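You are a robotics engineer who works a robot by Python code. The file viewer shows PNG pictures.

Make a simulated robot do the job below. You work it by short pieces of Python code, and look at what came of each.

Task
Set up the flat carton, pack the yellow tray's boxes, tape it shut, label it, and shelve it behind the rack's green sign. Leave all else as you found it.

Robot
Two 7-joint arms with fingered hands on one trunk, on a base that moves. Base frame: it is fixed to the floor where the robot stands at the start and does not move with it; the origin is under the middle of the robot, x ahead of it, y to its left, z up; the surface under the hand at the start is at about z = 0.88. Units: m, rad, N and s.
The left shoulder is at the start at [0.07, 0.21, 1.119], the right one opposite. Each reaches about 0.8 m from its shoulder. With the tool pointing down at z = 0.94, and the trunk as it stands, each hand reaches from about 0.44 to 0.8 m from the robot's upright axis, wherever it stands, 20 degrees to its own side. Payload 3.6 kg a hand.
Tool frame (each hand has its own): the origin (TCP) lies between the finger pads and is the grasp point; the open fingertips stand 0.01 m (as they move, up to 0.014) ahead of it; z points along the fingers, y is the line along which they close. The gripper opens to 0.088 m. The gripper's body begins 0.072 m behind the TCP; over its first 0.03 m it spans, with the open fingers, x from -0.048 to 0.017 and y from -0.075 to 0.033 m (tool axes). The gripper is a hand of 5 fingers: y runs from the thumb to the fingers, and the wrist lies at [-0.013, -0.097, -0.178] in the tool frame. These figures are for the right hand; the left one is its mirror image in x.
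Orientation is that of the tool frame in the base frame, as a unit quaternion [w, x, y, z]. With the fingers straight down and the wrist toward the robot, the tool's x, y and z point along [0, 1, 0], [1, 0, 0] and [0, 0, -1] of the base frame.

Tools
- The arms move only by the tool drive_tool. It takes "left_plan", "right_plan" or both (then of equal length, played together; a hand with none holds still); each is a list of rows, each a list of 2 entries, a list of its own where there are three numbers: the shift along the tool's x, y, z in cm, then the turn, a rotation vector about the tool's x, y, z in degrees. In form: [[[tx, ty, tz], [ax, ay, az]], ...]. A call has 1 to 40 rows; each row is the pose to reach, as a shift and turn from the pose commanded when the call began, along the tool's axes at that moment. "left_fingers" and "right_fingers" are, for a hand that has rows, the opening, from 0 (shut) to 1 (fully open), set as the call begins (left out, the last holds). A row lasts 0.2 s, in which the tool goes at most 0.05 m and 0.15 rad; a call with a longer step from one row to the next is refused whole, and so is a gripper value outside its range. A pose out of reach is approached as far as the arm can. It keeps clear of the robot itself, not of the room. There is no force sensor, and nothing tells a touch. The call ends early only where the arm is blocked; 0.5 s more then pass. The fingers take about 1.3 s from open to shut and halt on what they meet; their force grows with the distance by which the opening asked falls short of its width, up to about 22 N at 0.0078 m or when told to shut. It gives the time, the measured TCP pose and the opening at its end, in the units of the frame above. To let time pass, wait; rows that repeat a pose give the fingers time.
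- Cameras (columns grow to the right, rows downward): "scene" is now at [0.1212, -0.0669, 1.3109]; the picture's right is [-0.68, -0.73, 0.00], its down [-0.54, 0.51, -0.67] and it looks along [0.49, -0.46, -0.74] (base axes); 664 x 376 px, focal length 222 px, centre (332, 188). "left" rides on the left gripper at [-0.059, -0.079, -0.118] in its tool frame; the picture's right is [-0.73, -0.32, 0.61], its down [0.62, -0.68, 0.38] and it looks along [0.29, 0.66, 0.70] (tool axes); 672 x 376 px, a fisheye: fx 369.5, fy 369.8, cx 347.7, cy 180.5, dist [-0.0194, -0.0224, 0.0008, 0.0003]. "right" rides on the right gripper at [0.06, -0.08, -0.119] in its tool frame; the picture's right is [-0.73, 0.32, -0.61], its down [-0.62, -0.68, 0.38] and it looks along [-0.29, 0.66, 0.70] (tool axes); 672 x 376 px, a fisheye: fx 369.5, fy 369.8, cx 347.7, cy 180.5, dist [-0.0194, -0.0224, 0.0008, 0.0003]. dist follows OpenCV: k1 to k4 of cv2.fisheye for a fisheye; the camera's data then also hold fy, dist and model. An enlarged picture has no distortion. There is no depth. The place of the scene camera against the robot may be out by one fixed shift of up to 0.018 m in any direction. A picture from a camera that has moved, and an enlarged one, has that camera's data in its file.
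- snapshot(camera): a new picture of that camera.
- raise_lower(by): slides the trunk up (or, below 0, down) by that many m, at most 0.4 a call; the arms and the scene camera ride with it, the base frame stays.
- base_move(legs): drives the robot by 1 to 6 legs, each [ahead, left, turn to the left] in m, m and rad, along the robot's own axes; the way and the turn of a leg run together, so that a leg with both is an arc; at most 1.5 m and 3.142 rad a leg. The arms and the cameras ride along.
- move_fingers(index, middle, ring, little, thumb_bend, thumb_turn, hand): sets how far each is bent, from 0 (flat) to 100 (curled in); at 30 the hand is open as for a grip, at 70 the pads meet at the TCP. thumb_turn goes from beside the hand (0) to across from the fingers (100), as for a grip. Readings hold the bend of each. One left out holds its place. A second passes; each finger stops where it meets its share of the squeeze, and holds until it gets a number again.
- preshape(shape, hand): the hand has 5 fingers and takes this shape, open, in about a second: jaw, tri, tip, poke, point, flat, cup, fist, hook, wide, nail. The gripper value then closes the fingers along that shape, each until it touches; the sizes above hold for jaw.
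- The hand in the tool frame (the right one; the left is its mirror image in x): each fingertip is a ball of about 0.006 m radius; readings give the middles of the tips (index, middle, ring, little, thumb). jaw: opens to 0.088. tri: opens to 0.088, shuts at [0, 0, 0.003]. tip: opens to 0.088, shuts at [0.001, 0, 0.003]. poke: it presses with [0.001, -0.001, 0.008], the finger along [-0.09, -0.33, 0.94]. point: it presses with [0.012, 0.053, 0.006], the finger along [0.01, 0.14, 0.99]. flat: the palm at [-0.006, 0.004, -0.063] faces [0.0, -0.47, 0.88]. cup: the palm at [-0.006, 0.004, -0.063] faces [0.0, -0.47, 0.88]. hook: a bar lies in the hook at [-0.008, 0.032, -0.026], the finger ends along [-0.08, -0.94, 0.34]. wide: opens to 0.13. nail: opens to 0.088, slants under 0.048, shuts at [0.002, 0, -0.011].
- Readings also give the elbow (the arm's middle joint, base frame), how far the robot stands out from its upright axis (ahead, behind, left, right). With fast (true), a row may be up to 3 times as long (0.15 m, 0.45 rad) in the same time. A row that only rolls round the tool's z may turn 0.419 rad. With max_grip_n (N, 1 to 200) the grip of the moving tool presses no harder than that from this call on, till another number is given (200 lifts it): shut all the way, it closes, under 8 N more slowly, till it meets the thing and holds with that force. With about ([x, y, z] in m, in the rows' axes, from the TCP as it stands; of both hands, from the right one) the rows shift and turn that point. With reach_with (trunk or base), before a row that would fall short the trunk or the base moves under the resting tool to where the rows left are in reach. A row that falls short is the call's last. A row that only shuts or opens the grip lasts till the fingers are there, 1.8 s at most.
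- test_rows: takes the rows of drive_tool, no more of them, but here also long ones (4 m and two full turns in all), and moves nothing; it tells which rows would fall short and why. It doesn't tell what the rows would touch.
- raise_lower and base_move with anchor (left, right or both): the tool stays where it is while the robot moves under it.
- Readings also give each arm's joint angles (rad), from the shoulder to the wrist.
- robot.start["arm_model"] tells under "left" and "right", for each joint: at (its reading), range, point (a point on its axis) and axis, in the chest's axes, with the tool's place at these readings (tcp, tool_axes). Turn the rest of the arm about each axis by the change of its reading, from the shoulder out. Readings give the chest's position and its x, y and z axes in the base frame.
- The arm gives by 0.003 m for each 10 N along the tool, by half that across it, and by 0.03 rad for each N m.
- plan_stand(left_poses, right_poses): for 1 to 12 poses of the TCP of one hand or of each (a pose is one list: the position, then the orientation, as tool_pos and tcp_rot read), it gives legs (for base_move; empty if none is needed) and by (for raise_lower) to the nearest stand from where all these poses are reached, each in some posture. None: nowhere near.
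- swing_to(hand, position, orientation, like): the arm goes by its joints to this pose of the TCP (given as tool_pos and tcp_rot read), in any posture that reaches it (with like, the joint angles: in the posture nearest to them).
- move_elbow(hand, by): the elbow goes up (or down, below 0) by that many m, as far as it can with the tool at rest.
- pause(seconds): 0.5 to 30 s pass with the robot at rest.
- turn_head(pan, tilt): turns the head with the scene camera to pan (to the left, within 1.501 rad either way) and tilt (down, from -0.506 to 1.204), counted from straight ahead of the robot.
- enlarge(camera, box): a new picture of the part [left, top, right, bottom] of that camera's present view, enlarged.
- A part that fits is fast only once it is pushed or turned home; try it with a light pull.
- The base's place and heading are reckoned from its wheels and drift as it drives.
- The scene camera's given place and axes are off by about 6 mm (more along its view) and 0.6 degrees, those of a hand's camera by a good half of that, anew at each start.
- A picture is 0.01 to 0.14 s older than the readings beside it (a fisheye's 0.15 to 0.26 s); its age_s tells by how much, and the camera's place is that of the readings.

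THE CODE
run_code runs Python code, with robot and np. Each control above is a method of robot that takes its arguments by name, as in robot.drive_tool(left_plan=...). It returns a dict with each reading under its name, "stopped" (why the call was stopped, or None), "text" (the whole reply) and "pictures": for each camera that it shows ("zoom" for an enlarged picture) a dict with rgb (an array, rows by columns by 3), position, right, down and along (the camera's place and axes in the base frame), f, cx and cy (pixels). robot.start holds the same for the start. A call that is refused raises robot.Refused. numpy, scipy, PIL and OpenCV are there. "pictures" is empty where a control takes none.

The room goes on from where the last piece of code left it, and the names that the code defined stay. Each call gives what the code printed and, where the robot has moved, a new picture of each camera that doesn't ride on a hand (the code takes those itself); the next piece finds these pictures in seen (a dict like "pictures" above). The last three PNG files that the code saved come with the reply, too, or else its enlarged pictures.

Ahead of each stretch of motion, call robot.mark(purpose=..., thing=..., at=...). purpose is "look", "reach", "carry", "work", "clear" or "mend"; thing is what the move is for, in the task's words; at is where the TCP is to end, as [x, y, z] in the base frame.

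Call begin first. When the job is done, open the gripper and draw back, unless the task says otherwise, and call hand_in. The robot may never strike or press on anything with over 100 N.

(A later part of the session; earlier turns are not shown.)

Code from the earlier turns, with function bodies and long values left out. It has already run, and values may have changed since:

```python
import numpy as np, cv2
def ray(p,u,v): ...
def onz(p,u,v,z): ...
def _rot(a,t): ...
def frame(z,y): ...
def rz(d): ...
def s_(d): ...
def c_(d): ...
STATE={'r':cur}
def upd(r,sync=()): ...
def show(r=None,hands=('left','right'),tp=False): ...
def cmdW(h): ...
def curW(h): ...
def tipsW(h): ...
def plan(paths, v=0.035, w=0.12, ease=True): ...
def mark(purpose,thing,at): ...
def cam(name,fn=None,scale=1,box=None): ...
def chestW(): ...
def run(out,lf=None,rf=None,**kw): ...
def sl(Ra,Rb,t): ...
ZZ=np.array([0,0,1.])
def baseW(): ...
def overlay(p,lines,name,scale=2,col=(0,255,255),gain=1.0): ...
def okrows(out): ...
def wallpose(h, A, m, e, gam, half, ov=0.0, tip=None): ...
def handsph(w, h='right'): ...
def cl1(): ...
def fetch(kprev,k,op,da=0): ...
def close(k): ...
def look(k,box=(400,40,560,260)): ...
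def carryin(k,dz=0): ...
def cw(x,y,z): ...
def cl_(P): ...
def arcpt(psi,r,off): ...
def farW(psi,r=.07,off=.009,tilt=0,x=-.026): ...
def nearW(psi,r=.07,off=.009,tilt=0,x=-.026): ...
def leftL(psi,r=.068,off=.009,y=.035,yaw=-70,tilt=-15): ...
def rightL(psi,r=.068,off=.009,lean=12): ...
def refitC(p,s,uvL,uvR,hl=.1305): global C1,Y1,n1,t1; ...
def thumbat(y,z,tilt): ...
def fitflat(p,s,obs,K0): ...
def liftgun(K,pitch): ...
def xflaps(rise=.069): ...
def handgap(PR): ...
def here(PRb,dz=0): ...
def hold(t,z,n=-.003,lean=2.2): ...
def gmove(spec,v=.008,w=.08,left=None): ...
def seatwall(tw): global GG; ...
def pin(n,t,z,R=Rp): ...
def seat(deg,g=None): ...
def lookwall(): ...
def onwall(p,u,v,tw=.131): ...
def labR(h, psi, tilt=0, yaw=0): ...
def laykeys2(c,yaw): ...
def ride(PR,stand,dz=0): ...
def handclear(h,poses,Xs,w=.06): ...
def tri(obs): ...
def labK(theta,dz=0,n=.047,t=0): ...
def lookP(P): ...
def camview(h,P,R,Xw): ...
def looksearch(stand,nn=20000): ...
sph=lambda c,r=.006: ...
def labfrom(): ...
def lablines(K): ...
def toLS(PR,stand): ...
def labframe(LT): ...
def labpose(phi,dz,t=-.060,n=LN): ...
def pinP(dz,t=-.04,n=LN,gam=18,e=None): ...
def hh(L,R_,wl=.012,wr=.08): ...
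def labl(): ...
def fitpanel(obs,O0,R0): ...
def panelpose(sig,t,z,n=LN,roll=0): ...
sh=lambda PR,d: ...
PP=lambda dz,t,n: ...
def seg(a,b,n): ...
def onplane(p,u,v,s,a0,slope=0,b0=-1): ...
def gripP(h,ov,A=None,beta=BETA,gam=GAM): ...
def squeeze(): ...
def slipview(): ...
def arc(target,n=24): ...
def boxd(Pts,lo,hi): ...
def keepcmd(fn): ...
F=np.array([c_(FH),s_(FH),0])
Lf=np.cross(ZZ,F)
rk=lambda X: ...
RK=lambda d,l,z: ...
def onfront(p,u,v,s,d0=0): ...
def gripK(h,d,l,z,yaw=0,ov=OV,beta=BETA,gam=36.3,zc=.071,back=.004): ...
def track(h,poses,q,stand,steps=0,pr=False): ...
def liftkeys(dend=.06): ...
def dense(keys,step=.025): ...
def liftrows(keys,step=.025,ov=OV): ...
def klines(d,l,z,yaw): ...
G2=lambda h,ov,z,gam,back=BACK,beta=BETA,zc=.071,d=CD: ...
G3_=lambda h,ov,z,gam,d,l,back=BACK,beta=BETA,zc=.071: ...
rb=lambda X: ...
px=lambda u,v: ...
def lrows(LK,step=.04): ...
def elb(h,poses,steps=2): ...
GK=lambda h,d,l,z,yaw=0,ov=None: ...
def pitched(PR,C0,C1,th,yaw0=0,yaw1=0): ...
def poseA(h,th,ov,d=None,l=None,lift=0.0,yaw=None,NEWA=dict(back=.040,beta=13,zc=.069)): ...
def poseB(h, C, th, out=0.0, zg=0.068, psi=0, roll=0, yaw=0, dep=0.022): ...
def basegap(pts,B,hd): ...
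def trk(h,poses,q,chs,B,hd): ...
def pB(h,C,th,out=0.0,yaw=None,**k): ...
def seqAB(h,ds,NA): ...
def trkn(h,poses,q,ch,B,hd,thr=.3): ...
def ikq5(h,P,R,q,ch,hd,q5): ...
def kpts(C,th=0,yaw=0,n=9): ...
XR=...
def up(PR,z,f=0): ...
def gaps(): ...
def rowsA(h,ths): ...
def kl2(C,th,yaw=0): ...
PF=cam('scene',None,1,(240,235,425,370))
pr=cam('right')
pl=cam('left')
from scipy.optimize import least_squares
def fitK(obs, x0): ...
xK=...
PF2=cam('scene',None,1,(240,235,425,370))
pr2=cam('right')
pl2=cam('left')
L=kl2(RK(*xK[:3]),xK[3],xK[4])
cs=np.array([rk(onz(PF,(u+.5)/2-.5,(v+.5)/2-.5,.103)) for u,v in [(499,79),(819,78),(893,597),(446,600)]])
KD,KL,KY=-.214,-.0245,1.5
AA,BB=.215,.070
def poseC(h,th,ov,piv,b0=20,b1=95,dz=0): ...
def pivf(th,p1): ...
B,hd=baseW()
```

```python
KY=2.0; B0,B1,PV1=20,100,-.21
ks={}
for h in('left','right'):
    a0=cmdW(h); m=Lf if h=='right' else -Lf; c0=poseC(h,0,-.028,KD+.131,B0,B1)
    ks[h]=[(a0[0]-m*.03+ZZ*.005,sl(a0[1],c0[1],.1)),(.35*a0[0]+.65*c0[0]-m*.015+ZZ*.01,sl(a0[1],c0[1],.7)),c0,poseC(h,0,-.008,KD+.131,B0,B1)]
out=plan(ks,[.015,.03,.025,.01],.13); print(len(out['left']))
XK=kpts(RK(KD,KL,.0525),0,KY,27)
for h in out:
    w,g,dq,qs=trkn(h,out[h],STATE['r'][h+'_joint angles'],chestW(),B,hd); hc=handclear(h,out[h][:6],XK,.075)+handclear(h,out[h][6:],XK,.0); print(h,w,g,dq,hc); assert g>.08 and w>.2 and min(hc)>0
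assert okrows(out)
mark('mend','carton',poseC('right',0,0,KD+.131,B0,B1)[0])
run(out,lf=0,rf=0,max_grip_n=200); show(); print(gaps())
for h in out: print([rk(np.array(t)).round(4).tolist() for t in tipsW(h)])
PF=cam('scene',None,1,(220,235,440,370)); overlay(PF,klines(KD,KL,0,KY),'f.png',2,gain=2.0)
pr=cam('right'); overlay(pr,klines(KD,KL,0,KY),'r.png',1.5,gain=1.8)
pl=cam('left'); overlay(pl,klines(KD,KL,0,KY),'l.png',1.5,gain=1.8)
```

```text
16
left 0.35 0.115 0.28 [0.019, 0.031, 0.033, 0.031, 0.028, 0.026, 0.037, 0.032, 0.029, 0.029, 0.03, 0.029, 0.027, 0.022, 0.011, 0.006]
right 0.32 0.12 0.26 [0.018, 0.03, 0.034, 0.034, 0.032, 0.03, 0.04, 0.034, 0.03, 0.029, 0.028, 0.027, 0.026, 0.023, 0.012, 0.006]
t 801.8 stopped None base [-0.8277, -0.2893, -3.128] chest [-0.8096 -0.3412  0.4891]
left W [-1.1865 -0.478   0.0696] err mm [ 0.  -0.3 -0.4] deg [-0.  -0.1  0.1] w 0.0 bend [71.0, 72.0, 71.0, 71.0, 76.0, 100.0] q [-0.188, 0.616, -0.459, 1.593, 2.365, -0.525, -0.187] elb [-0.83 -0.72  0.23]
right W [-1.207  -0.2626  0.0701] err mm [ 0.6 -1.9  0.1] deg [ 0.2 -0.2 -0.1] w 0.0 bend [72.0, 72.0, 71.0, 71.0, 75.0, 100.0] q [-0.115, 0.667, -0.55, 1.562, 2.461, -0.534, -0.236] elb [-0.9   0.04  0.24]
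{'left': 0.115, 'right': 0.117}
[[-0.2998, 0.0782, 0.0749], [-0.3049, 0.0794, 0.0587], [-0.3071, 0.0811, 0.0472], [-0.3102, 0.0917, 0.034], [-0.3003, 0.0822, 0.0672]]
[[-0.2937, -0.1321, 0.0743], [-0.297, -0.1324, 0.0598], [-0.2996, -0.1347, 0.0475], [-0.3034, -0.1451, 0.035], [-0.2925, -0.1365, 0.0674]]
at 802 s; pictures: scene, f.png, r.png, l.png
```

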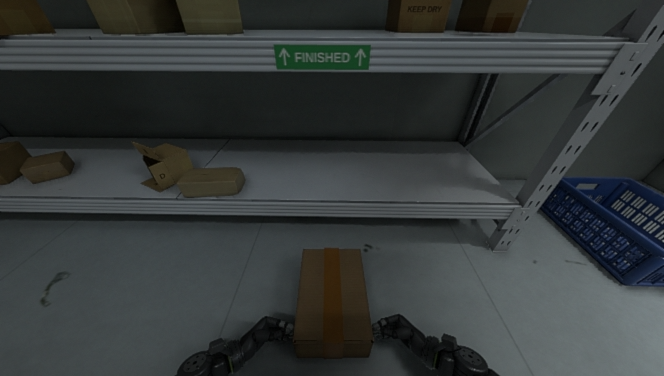

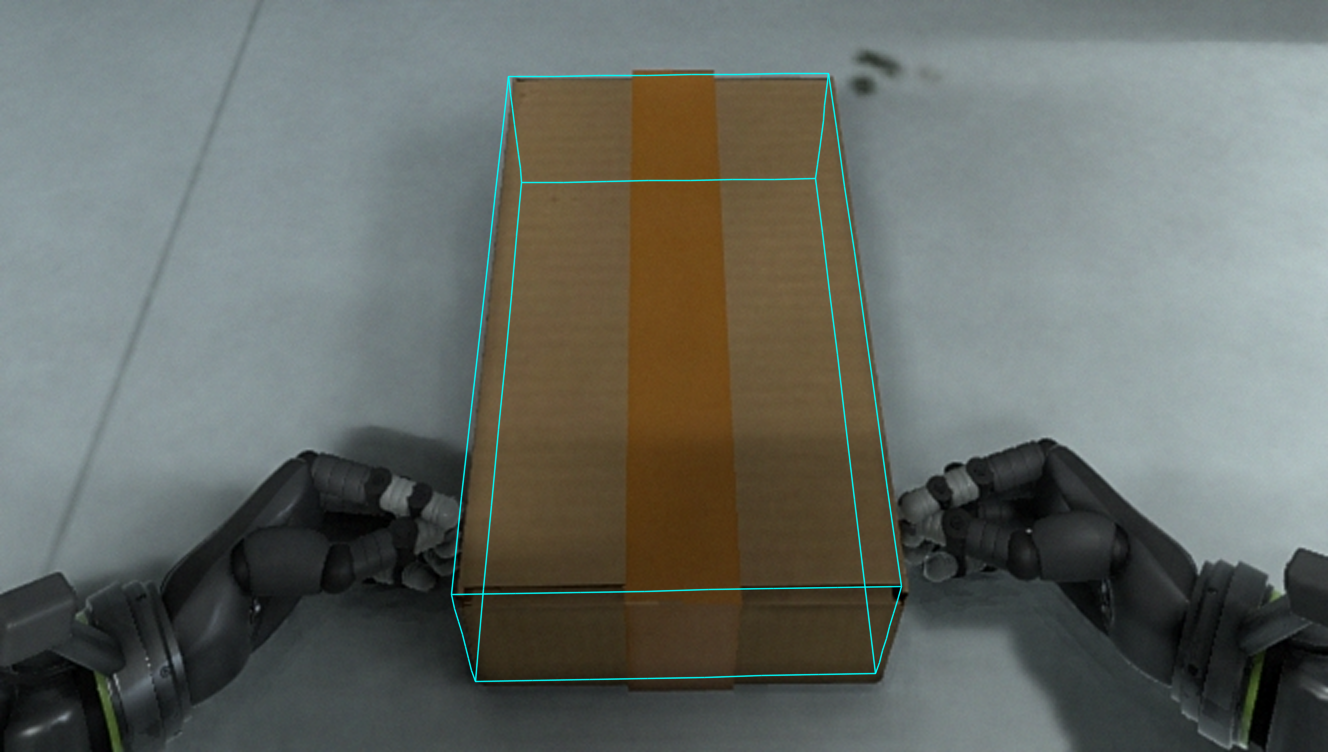

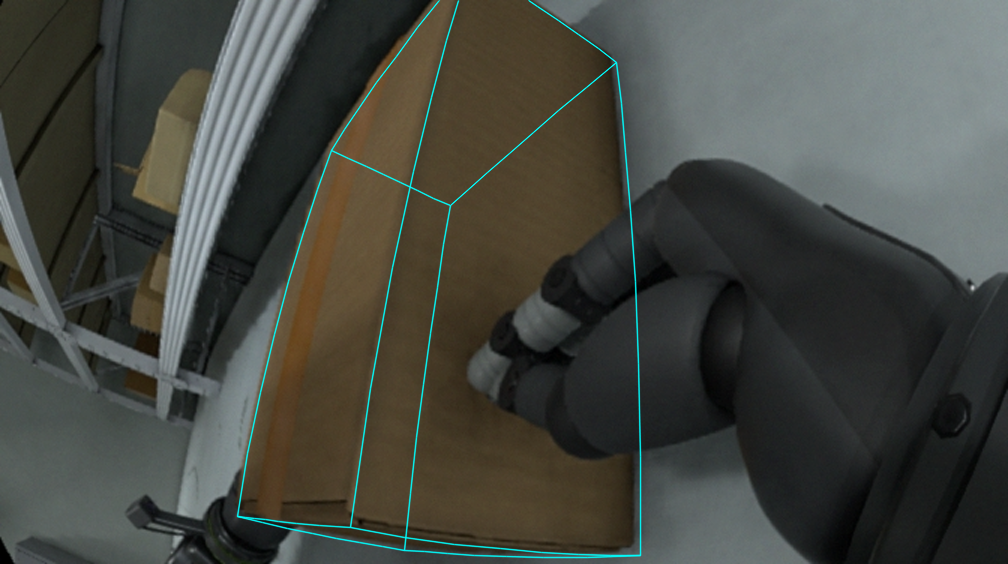

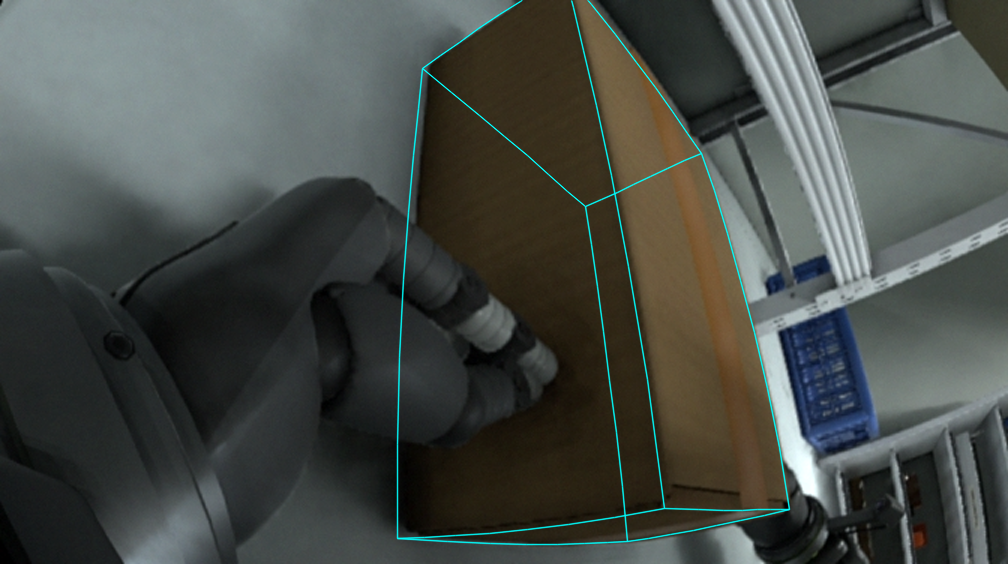

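```python
OVC=.0062
out=plan({h:[poseC(h,0,-.001,KD+.131,B0,B1),poseC(h,0,OVC,KD+.131,B0,B1)] for h in('left','right')},v=[.006,.003])
tA=[1.5,4,8,12,16,20,24,28,32,36,39,40]
for h in out: out[h]=out[h]+[poseC(h,t,OVC,pivf(t,PV1),B0,B1,dz=.001) for t in tA]
assert okrows(out)
mark('mend','carton',poseC('right',90,0,PV1,B0,B1)[0])
try: run(out)
except RuntimeError as e: print(e)
squeeze(); print(gaps())
def centreC(th,piv): Fw=rz(KY)@F; return RK(KD,KL,0)+Fw*(piv-KD)+Fw*(-.131*c_(th)+.051*s_(th))+ZZ*(.131*s_(th)+.051*c_(th))
L=kl2(centreC(40,pivf(40,PV1)),40,KY)
PF=cam('scene',None,1,(200,215,460,365)); overlay(PF,L,'f.png',2,gain=2.0)
pr=cam('right'); overlay(pr,L,'r.png',1.5,gain=1.8)
pl=cam('left'); overlay(pl,L,'l.png',1.5,gain=1.8)
```

```text
left err tool mm [-0.5  2.8 -8.3] rot [-0.7 -0.4 -0.2] bend [72.0, 72.0, 71.0, 71.0, 76.0, 100.0] tips [[-0.005, -0.001, 0.002], [0.011, -0.001, 0.002], [0.023, 0.003, 0.0], [0.001, 0.001, -0.002]]
right err tool mm [-0.2  2.  -6.6] rot [-0.4  0.1  0.2] bend [72.0, 72.0, 71.0, 71.0, 75.0, 100.0] tips [[0.004, -0.0, 0.002], [-0.01, 0.0, 0.002], [-0.023, 0.003, -0.0], [-0.002, 0.004, -0.0]]
span 0.2045 cmd 0.1896
{'left': 0.175, 'right': 0.18}
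at 808 s; pictures: scene, f.png, r.png, l.png
```

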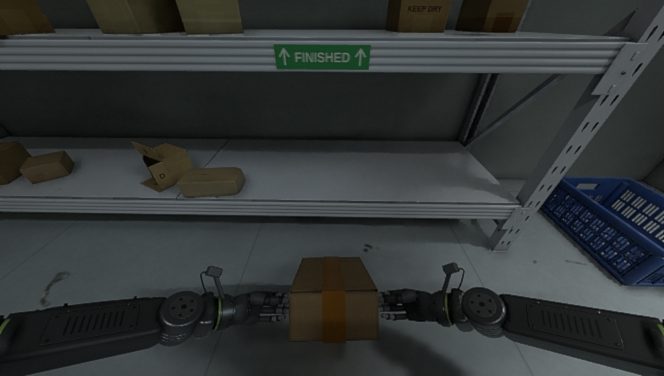

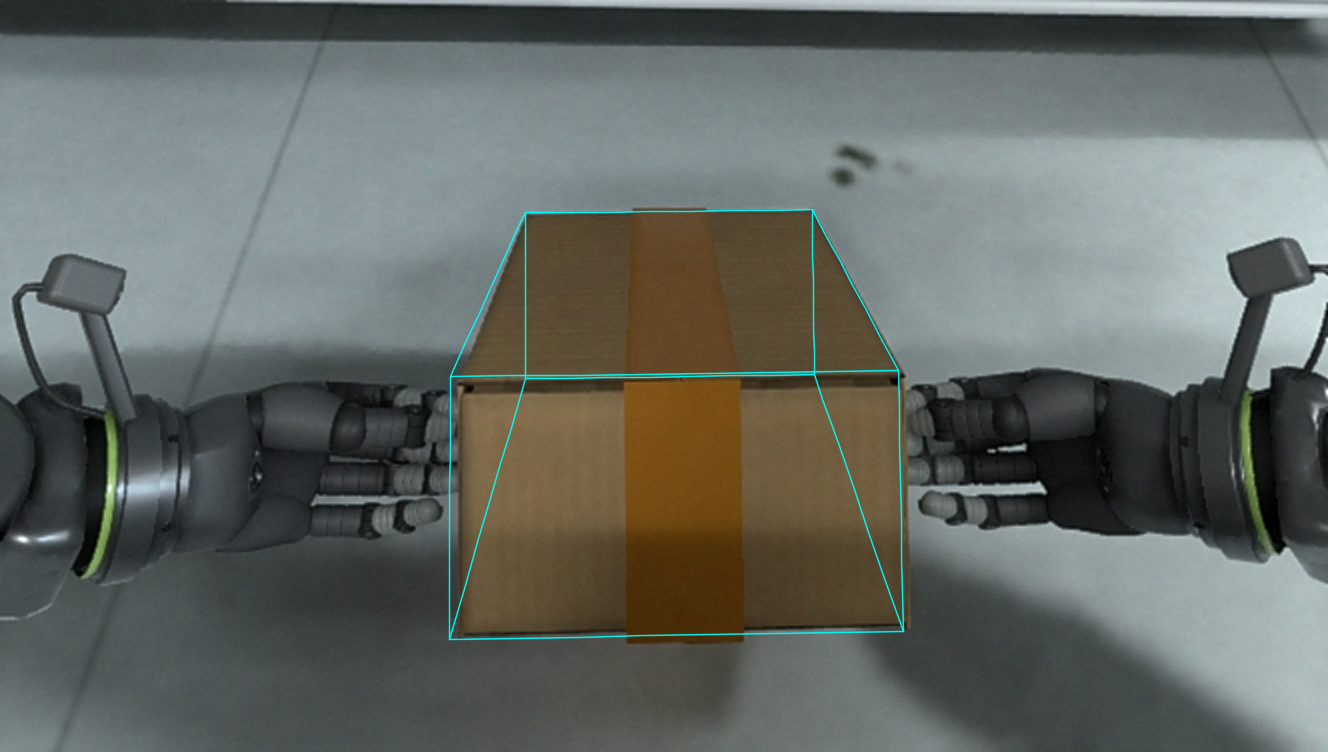

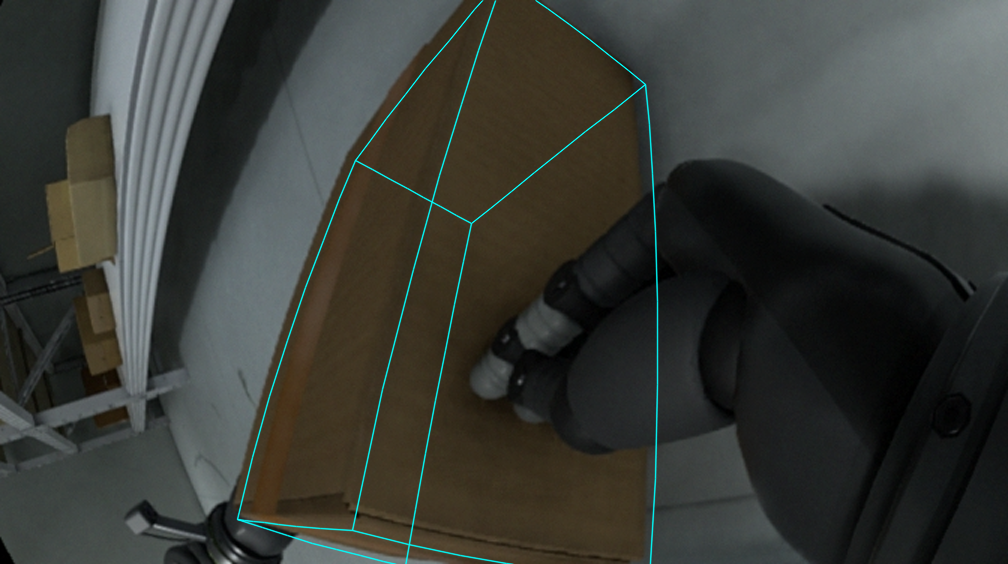

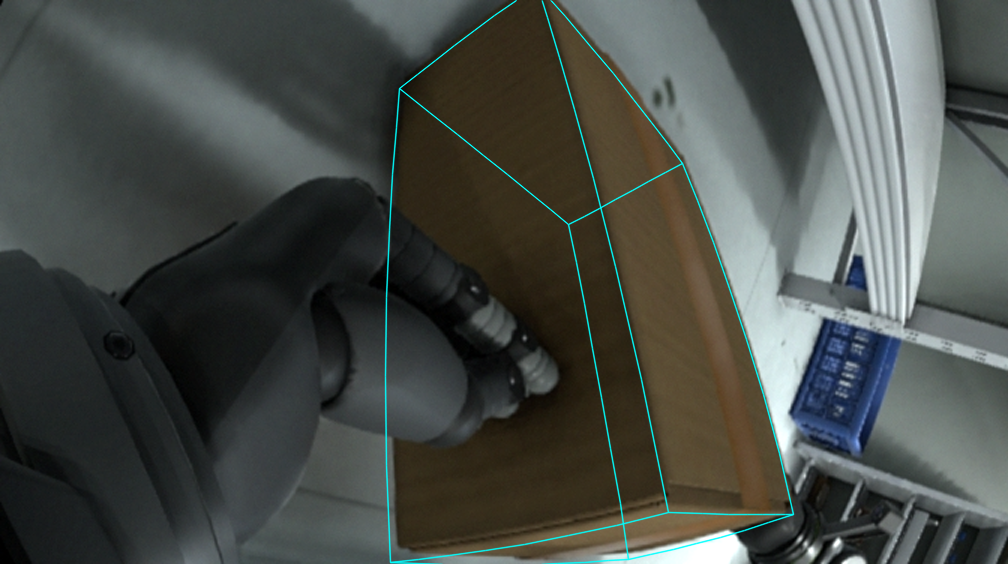

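```python
tA=[42,46,50,54,58,62,66,70,74,78,82,85,88,90]
out={h:[poseC(h,t,OVC-.0004,pivf(t,PV1),B0,B1,dz=.001) for t in tA] for h in('left','right')}
assert okrows(out)
try: run(out)
except RuntimeError as e: print(e)
squeeze(); print(gaps())
L=kl2(centreC(90,PV1),90,KY)
PF=cam('scene',None,1,(200,165,460,315)); overlay(PF,L,'f.png',2,gain=2.0)
pr=cam('right'); overlay(pr,L,'r.png',1.5,gain=1.8)
pl=cam('left'); overlay(pl,L,'l.png',1.5,gain=1.8)
```

```text
left err tool mm [ 0.7  1.6 -7.5] rot [-0.1 -0.4  0.1] bend [72.0, 72.0, 71.0, 71.0, 77.0, 100.0] tips [[-0.005, -0.002, 0.001], [0.01, 0.0, 0.002], [0.023, 0.003, 0.0], [0.002, 0.004, -0.001]]
right err tool mm [ 0.1  1.7 -4.1] rot [-0.   0.2 -0. ] bend [73.0, 72.0, 71.0, 71.0, 78.0, 100.0] tips [[0.004, -0.004, 0.001], [-0.011, 0.001, 0.001], [-0.023, 0.003, -0.0], [-0.002, 0.005, -0.002]]
span 0.2021 cmd 0.1904
{'left': 0.239, 'right': 0.232}
at 813 s; pictures: scene, f.png, r.png, l.png
```

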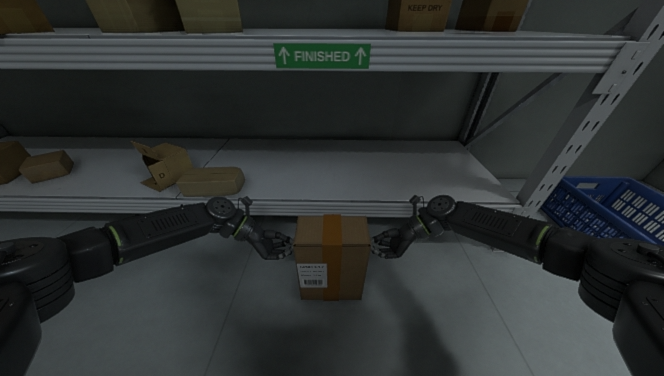

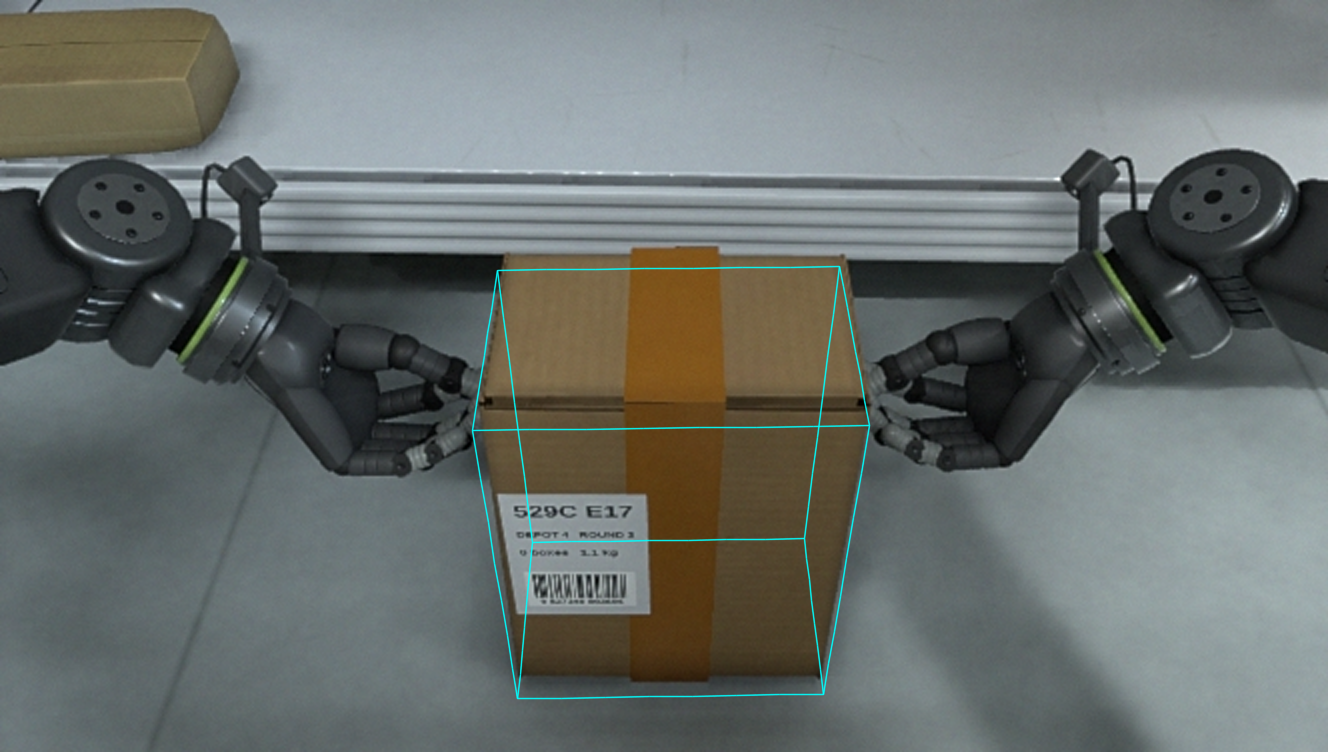

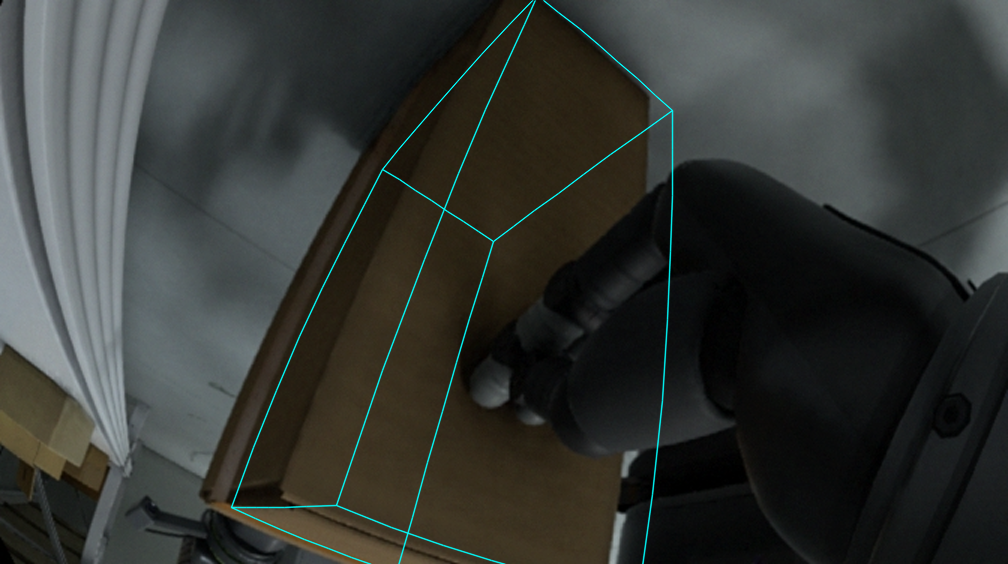

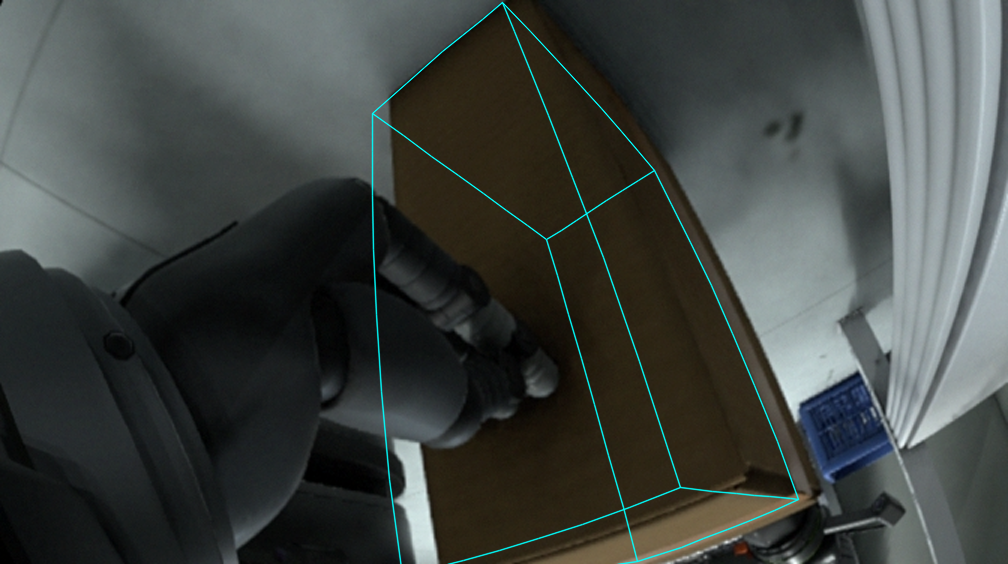

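```python
xK=fitK([(PF,2,(504,255),(-1,1,1)),(PF,2,(845,254),(-1,-1,1)),(PF,2,(868,408),(-1,-1,-1)),(PF,2,(482,407),(-1,1,-1)),(PF,2,(521,677),(1,1,-1)),(PF,2,(822,677),(1,-1,-1))],[-.15,-.025,.13,90,0,0])
print([rk(onz(PF,(u+.5)/2-.5,(v+.5)/2-.5,z)).round(4).tolist() for u,v,z in [(504,255,.262),(845,254,.262),(868,408,.262),(482,407,.262),(521,677,0.002),(822,677,0.002)]])
print('hands',[rk(curW(h)[0]).round(4).tolist() for h in('left','right')])
```

```text
fit [-0.15   -0.0242  0.1335 89.5307 36.8427 35.5218] rms mm 0.48
lowest near/far [[-0.2018, -0.026, 0.2642], [-0.2001, -0.0247, 0.0022]]
[[-0.099, 0.07, 0.262], [-0.0942, -0.1176, 0.262], [-0.1987, -0.1176, 0.262], [-0.2019, 0.066, 0.262], [-0.2019, 0.0682, 0.002], [-0.1983, -0.1174, 0.002]]
hands [[-0.1446, 0.0807, 0.2145], [-0.1367, -0.1212, 0.2143]]
at 813 s; pictures: none, as the robot has not moved
```

```python
SD,SL,KY=-.147,-.0235,1.3; Cs=RK(SD,SL,.131)
B,hd=baseW(); ks={}
for h in('left','right'):
    a0=cmdW(h); m=Lf if h=='right' else -Lf; b0=pB(h,Cs,0,out=.055)
    ks[h]=[(a0[0]-m*.02,a0[1]),(.5*a0[0]+.5*b0[0]-m*.022+ZZ*.015,sl(a0[1],b0[1],.55)),up(b0,.025)]
out=plan(ks,[.008,.03,.025],.13); print(len(out['left']))
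XK=kpts(Cs,90,KY,27)
for h in out:
    S=out[h]+[pB(h,Cs,0,out=o) for o in(.04,.02,0)]+[pB(h,RK(SD-.065*t/90*2 if t<45 else SD-.065,SL,.14+.14*t/90),t) for t in range(0,91,10)]
    w,g,dq,qs=trkn(h,S,STATE['r'][h+'_joint angles'],chestW(),B,hd); hc=handclear(h,out[h],XK,.0); print(h,w,g,dq,hc,min(handclear(h,out[h],XR,.13)),qs[len(out[h])+2].round(2)); assert g>.07 and w>.15 and min(hc[2:])>0
assert okrows(out)
mark('mend','carton',pB('right',Cs,0)[0])
run(out)
for h in('left','right'): upd(robot.preshape(shape='wide',hand=h))
show(); print(gaps()); print(STATE['r']['left_fingertips'],STATE['r']['right_fingertips'])
L=kl2(Cs,90,KY)
PF=cam('scene',None,1,(200,195,460,345)); overlay(PF,L,'f.png',2,gain=2.0)
pr=cam('right'); overlay(pr,L,'r.png',1.5,gain=1.8)
pl=cam('left'); overlay(pl,L,'l.png',1.5,gain=1.8)
```

```text
18
left 0.24 0.087 0.37 [-0.002, 0.007, 0.013, 0.016, 0.019, 0.021, 0.023, 0.025, 0.026, 0.027, 0.027, 0.027, 0.026, 0.025, 0.023, 0.021, 0.018, 0.017] 0.076 [ 0.35  0.39 -0.67  1.02  2.49 -0.6  -0.64]
right 0.27 0.08 0.36 [-0.004, 0.004, 0.01, 0.013, 0.017, 0.019, 0.021, 0.023, 0.025, 0.025, 0.026, 0.025, 0.025, 0.024, 0.022, 0.02, 0.018, 0.017] 0.065 [ 0.38  0.38 -0.69  0.98  2.49 -0.64 -0.65]
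t 819.3 stopped None base [-0.8277, -0.2893, -3.128] chest [-0.8104 -0.342   0.4905]
left W [-1.3368 -0.5027  0.0817] err mm [ 0.4  0.3 -0.3] deg [-0.   0.1  0.1] w 0.1295 bend [13.0, 15.0, 12.0, 0.0, 0.0, 100.0] q [0.328, 0.508, -0.613, 1.107, 2.449, -0.661, -0.538] elb [-0.96 -0.7   0.24]
right W [-1.3584 -0.2637  0.0812] err mm [-0.7 -1.8 -0.8] deg [ 0.1 -0.1 -0.3] w 0.1234 bend [15.0, 18.0, 14.0, 11.0, 0.0, 100.0] q [0.347, 0.494, -0.616, 1.075, 2.433, -0.684, -0.532] elb [-1.02 -0.01  0.24]
{'left': 0.111, 'right': 0.1}
[[-0.0045, 0.071, -0.0116], [0.0092, 0.0714, -0.0112], [0.023, 0.0711, -0.0139], [0.0383, 0.0641, -0.031], [0.0005, -0.0712, -0.0131]] [[0.0046, 0.0677, -0.0096], [-0.01, 0.0671, -0.0067], [-0.0245, 0.0686, -0.012], [-0.0397, 0.0588, -0.0234], [0.0003, -0.0664, -0.0093]]
at 819 s; pictures: scene, f.png, r.png, l.png
```

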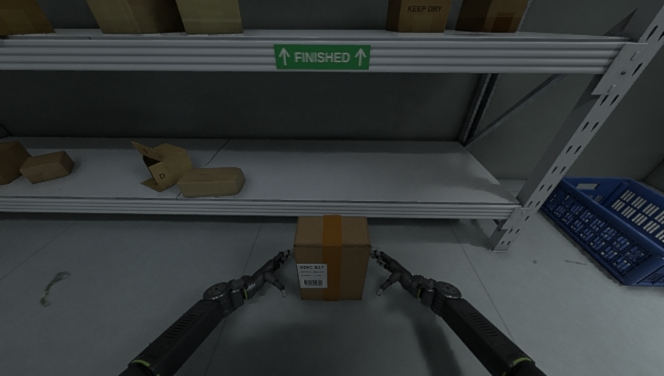

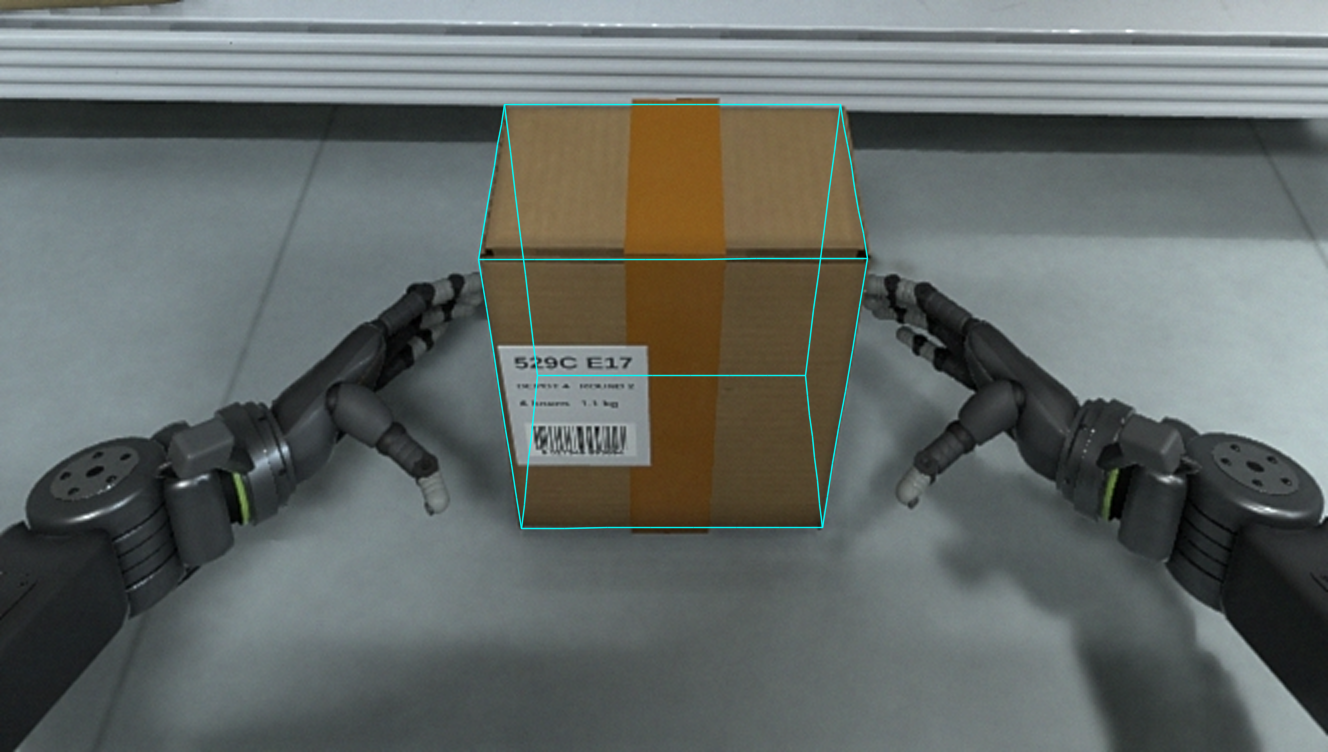

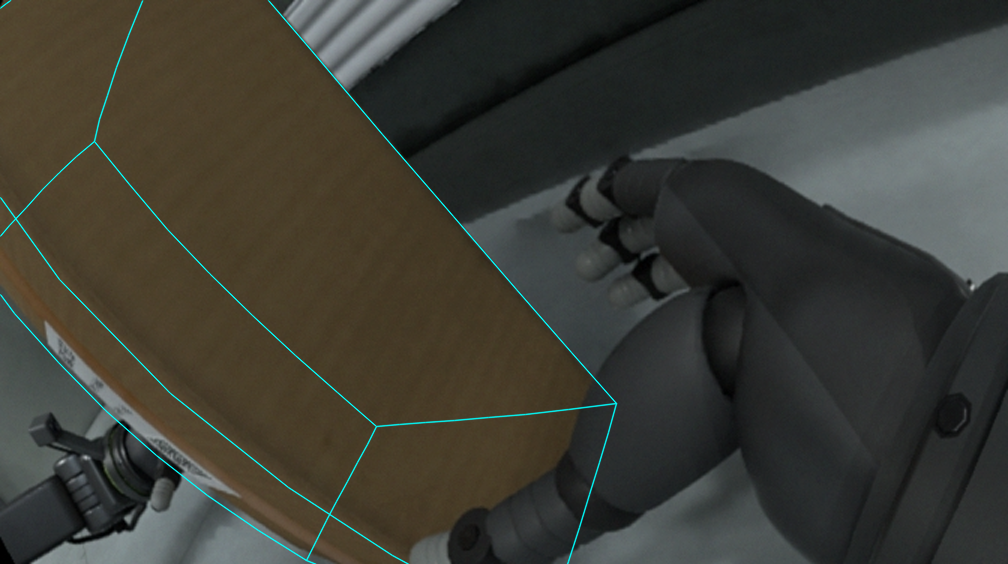

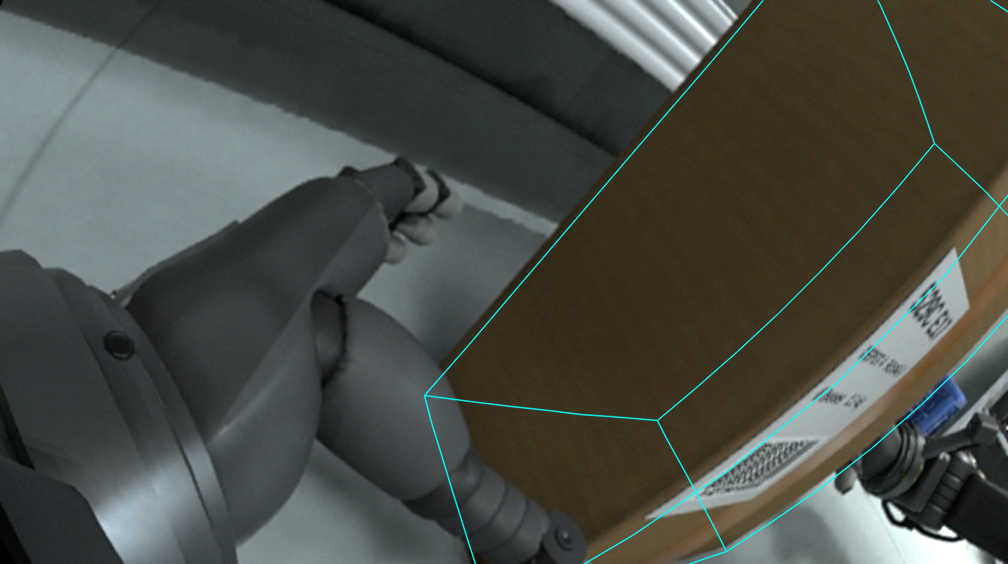

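```python
PZ=cam('scene',None,1,(225,238,325,308)); P,R=curW('left')
L=[[P+R@np.array([0,y,z]) for z in np.linspace(-.1,.02,7)] for y in(-.0525,0,.0525)]+[[P+R@np.array([0,y,z]) for y in np.linspace(-.08,.08,5)] for z in(-.06,-.04,-.02,0)]
L+=[[P+R@(np.array(t)+.006*np.array([0,np.cos(a),np.sin(a)])) for a in np.linspace(0,6.3,16)] for t in STATE['r']['left_fingertips']]
overlay(PZ,L,'z.png',2,gain=2.2)
```

```text
at 819 s; pictures: z.png
```

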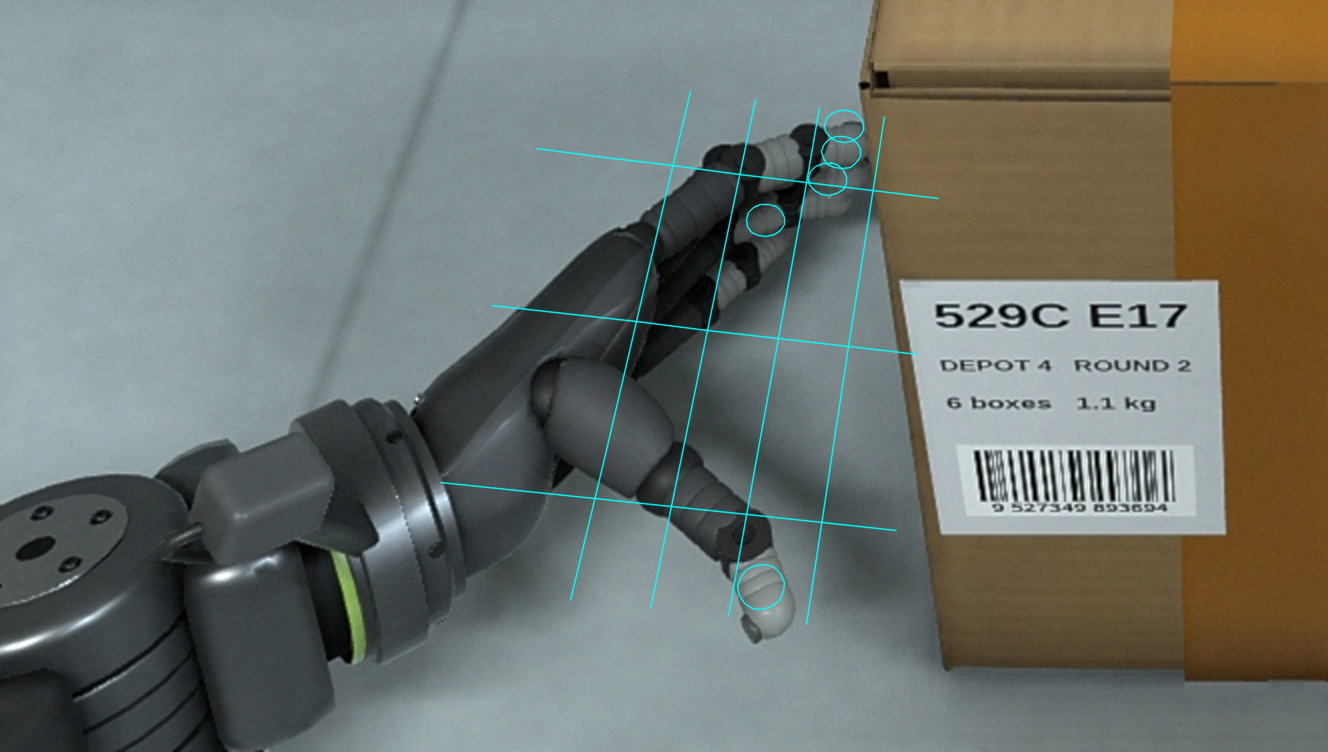

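```python
def widesph(h):
    S=[]
    def cap(a,b,ra,rb,n=6):
        for f in np.linspace(0,1,n): S.append((np.array(a)*(1-f)+np.array(b)*f,ra*(1-f)+rb*f))
    cap((0,-.016,-.086),(0,-.037,-.046),.014,.012); cap((0,-.037,-.046),(0,-.053,-.023),.010,.009); cap((0,-.053,-.023),(0,-.071,-.013),.009,.007); nt=len(S)
    for x,dz in((.005,0),(-.009,0),(-.023,-.002),(-.038,-.017)):
        k=1 if x>-.03 else .9
        cap((x,.03,-.062+dz/3),(x,.058*k,-.043+dz/2),.009,.0085); cap((x,.058*k,-.043+dz/2),(x,.069*k,-.025+dz),.0085,.0075); cap((x,.069*k,-.025+dz),(x,.071*k,-.0116+dz),.0075,.006)
    C=np.array([s[0] for s in S]); C[:,0]*=(1 if h=='right' else -1); return C,np.array([s[1] for s in S]),nt
def boxd(X,C,th,yaw):
    Rr=rz(yaw)@_rot(Lf,np.radians(th))@np.c_[F,Lf,ZZ]; p=np.abs((X-C)@Rr)-[.131,.0925,.0515]
    return np.linalg.norm(np.maximum(p,0),axis=1)+np.minimum(p.max(1),0)
GB=dict(zg=.068,bet=12,psi=10,rho=6,dep=.026,off=-.004)
def pG(h,C,th,out=0.0,yaw=None,**k):
    g={**GB,**k}; m=Lf if h=='right' else -Lf
    y=F*c_(g['bet'])+ZZ*s_(g['bet']); upv=ZZ*c_(g['bet'])-F*s_(g['bet']); z=m*c_(g['psi'])-upv*s_(g['psi'])
    y,z=y*c_(g['rho'])+z*s_(g['rho']),z*c_(g['rho'])-y*s_(g['rho'])
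    P=-m*(.0925-g['dep']+out)+ZZ*(g['zg']-.131)+F*g['off']
    return pitched((P,frame(z,y)),np.zeros(3),C,th,0,KY if yaw is None else yaw)
SD=-.145; Cs=RK(SD,SL,.131)
for rho in(0,6,10):
  for off in(0,-.003,-.006):
    for dep in(.018,.022,.026):
        P,R=pG('left',Cs,0,rho=rho,off=off,dep=dep); C,rad,nt=widesph('left'); X_=P+C@R.T; d_=boxd(X_,Cs,90,KY)-rad
        tips=[P+R@np.array([-x,.064,-.007+dz]) for x,dz in((.005,0),(-.009,0),(-.023,-.002))]
        print(rho,off,dep,'thumb',d_[:nt].min().round(4),'fingers',d_[nt:].min().round(4),'depth',[round(float(.0925-(t-Cs)@(rz(KY)@Lf)),3) for t in tips])
```

```text
0 0 0.018 thumb -0.0042 fingers 0.0073 depth [0.012, 0.01, 0.005]
0 0 0.022 thumb -0.0077 fingers 0.0051 depth [0.016, 0.014, 0.009]
0 0 0.026 thumb -0.008 fingers 0.0028 depth [0.02, 0.018, 0.013]
0 -0.003 0.018 thumb -0.0028 fingers 0.0048 depth [0.012, 0.01, 0.005]
0 -0.003 0.022 thumb -0.0048 fingers 0.0026 depth [0.016, 0.014, 0.009]
0 -0.003 0.026 thumb -0.0075 fingers 0.0002 depth [0.02, 0.018, 0.013]
0 -0.006 0.018 thumb -0.0005 fingers 0.0019 depth [0.012, 0.01, 0.005]
0 -0.006 0.022 thumb -0.0025 fingers 0.0001 depth [0.016, 0.014, 0.009]
0 -0.006 0.026 thumb -0.0048 fingers -0.0019 depth [0.02, 0.018, 0.013]
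6 0 0.018 thumb 0.0001 fingers 0.0062 depth [0.019, 0.016, 0.012]
6 0 0.022 thumb -0.0036 fingers 0.0041 depth [0.023, 0.02, 0.016]
6 0 0.026 thumb -0.007 fingers 0.0022 depth [0.027, 0.024, 0.02]
6 -0.003 0.018 thumb 0.0011 fingers 0.0035 depth [0.019, 0.016, 0.012]
6 -0.003 0.022 thumb -0.0028 fingers 0.0016 depth [0.023, 0.02, 0.016]
6 -0.003 0.026 thumb -0.0064 fingers -0.0002 depth [0.027, 0.024, 0.02]
6 -0.006 0.018 thumb 0.002 fingers 0.0011 depth [0.019, 0.016, 0.012]
6 -0.006 0.022 thumb -0.0014 fingers -0.0009 depth [0.023, 0.02, 0.016]
6 -0.006 0.026 thumb -0.0039 fingers -0.003 depth [0.027, 0.024, 0.02]
10 0 0.018 thumb 0.0034 fingers 0.0057 depth [0.023, 0.021, 0.016]
10 0 0.022 thumb -0.0005 fingers 0.0039 depth [0.027, 0.025, 0.02]
10 0 0.026 thumb -0.0045 fingers 0.002 depth [0.031, 0.029, 0.024]
10 -0.003 0.018 thumb 0.004 fingers 0.003 depth [0.023, 0.021, 0.016]
10 -0.003 0.022 thumb 0.0002 fingers 0.0013 depth [0.027, 0.025, 0.02]
10 -0.003 0.026 thumb -0.0036 fingers -0.0004 depth [0.031, 0.029, 0.024]
10 -0.006 0.018 thumb 0.0047 fingers 0.0004 depth [0.023, 0.021, 0.016]
10 -0.006 0.022 thumb 0.0008 fingers -0.0012 depth [0.027, 0.025, 0.02]
10 -0.006 0.026 thumb -0.0029 fingers -0.0031 depth [0.031, 0.029, 0.024]
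at 819 s; pictures: none, as the robot has not moved
```

```python
GB=dict(zg=.068,bet=10,psi=10,rho=10,dep=.016,off=-.003)
B,hd=baseW(); ks={h:[up(pG(h,Cs,0,out=.04),.004),pG(h,Cs,0,out=.02),pG(h,Cs,0)] for h in('left','right')}
out=plan(ks,[.012,.012,.008],.08); print(len(out['left']))
for h in out:
    C,rad,nt=widesph(h); cl=[(boxd(P+C@R.T,Cs,90,KY)-rad).min().round(4) for P,R in out[h]]
    C2,r2=handsph(.13,h); fl=min(((P+C2@R.T)[:,2]-r2).min() for P,R in out[h])
    S=out[h]+[pG(h,RK(SD-.065*min(1,t/45),SL,.14+.05*t/90),t) for t in range(0,91,10)]
    w,g,dq,qs=trkn(h,S,STATE['r'][h+'_joint angles'],chestW(),B,hd); print(h,w,g,dq,cl,'floor',round(fl,3),qs[len(out[h])-1].round(2),qs[-1].round(2)); assert g>.07 and w>.15 and min(cl)>0 and fl>.008
assert okrows(out)
run(out); show(); print(gaps()); print(STATE['r']['left_fingertips'],STATE['r']['right_fingertips'])
L=kl2(Cs,90,KY)
PF=cam('scene',None,1,(240,215,425,320)); overlay(PF,L,'f.png',2,gain=2.0)
pr=cam('right'); overlay(pr,L,'r.png',1.5,gain=1.8)
pl=cam('left'); overlay(pl,L,'l.png',1.5,gain=1.8)
```

```text
9
left 0.39 0.092 0.28 [np.float64(0.0345), np.float64(0.03), np.float64(0.0248), np.float64(0.0196), np.float64(0.0118), np.float64(0.0093), np.float64(0.0084), np.float64(0.0056), np.float64(0.0047)] floor 0.029 [ 0.46  0.32 -0.61  0.76  2.44 -0.95 -0.79] [ 0.91  0.99 -1.46  1.77  2.33 -0.73  1.38]
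right 0.34 0.084 0.28 [np.float64(0.0345), np.float64(0.0301), np.float64(0.0249), np.float64(0.0196), np.float64(0.0118), np.float64(0.0093), np.float64(0.0084), np.float64(0.0056), np.float64(0.0047)] floor 0.029 [ 0.5   0.3  -0.61  0.69  2.43 -1.   -0.8 ] [ 0.88  0.97 -1.41  1.74  2.31 -0.78  1.38]
t 821.7 stopped None base [-0.8277, -0.2893, -3.128] chest [-0.8105 -0.342   0.4905]
left W [-1.3396 -0.4587  0.068 ] err mm [ 0.4 -0.1  0. ] deg [-0.1 -0.3 -0.1] w 0.1295 bend [12.0, 15.0, 12.0, 0.0, 0.0, 100.0] q [0.461, 0.321, -0.588, 0.766, 2.414, -0.958, -0.775] elb [-1.01 -0.65  0.23]
right W [-1.3531 -0.3071  0.0668] err mm [-0.1 -1.  -1.2] deg [-0.1 -0.  -0. ] w 0.1294 bend [13.0, 15.0, 12.0, 0.0, 0.0, 100.0] q [0.485, 0.295, -0.583, 0.709, 2.407, -0.993, -0.798] elb [-1.06 -0.07  0.24]
{'left': 0.092, 'right': 0.082}
[[-0.0045, 0.071, -0.0116], [0.0092, 0.0714, -0.0112], [0.023, 0.0711, -0.0139], [0.0384, 0.0649, -0.0308], [0.0005, -0.0712, -0.0131]] [[0.005, 0.0704, -0.0113], [-0.0091, 0.0711, -0.011], [-0.0237, 0.0708, -0.014], [-0.0381, 0.0649, -0.0302], [0.0, -0.0703, -0.0126]]
at 822 s; pictures: scene, f.png, r.png, l.png
```

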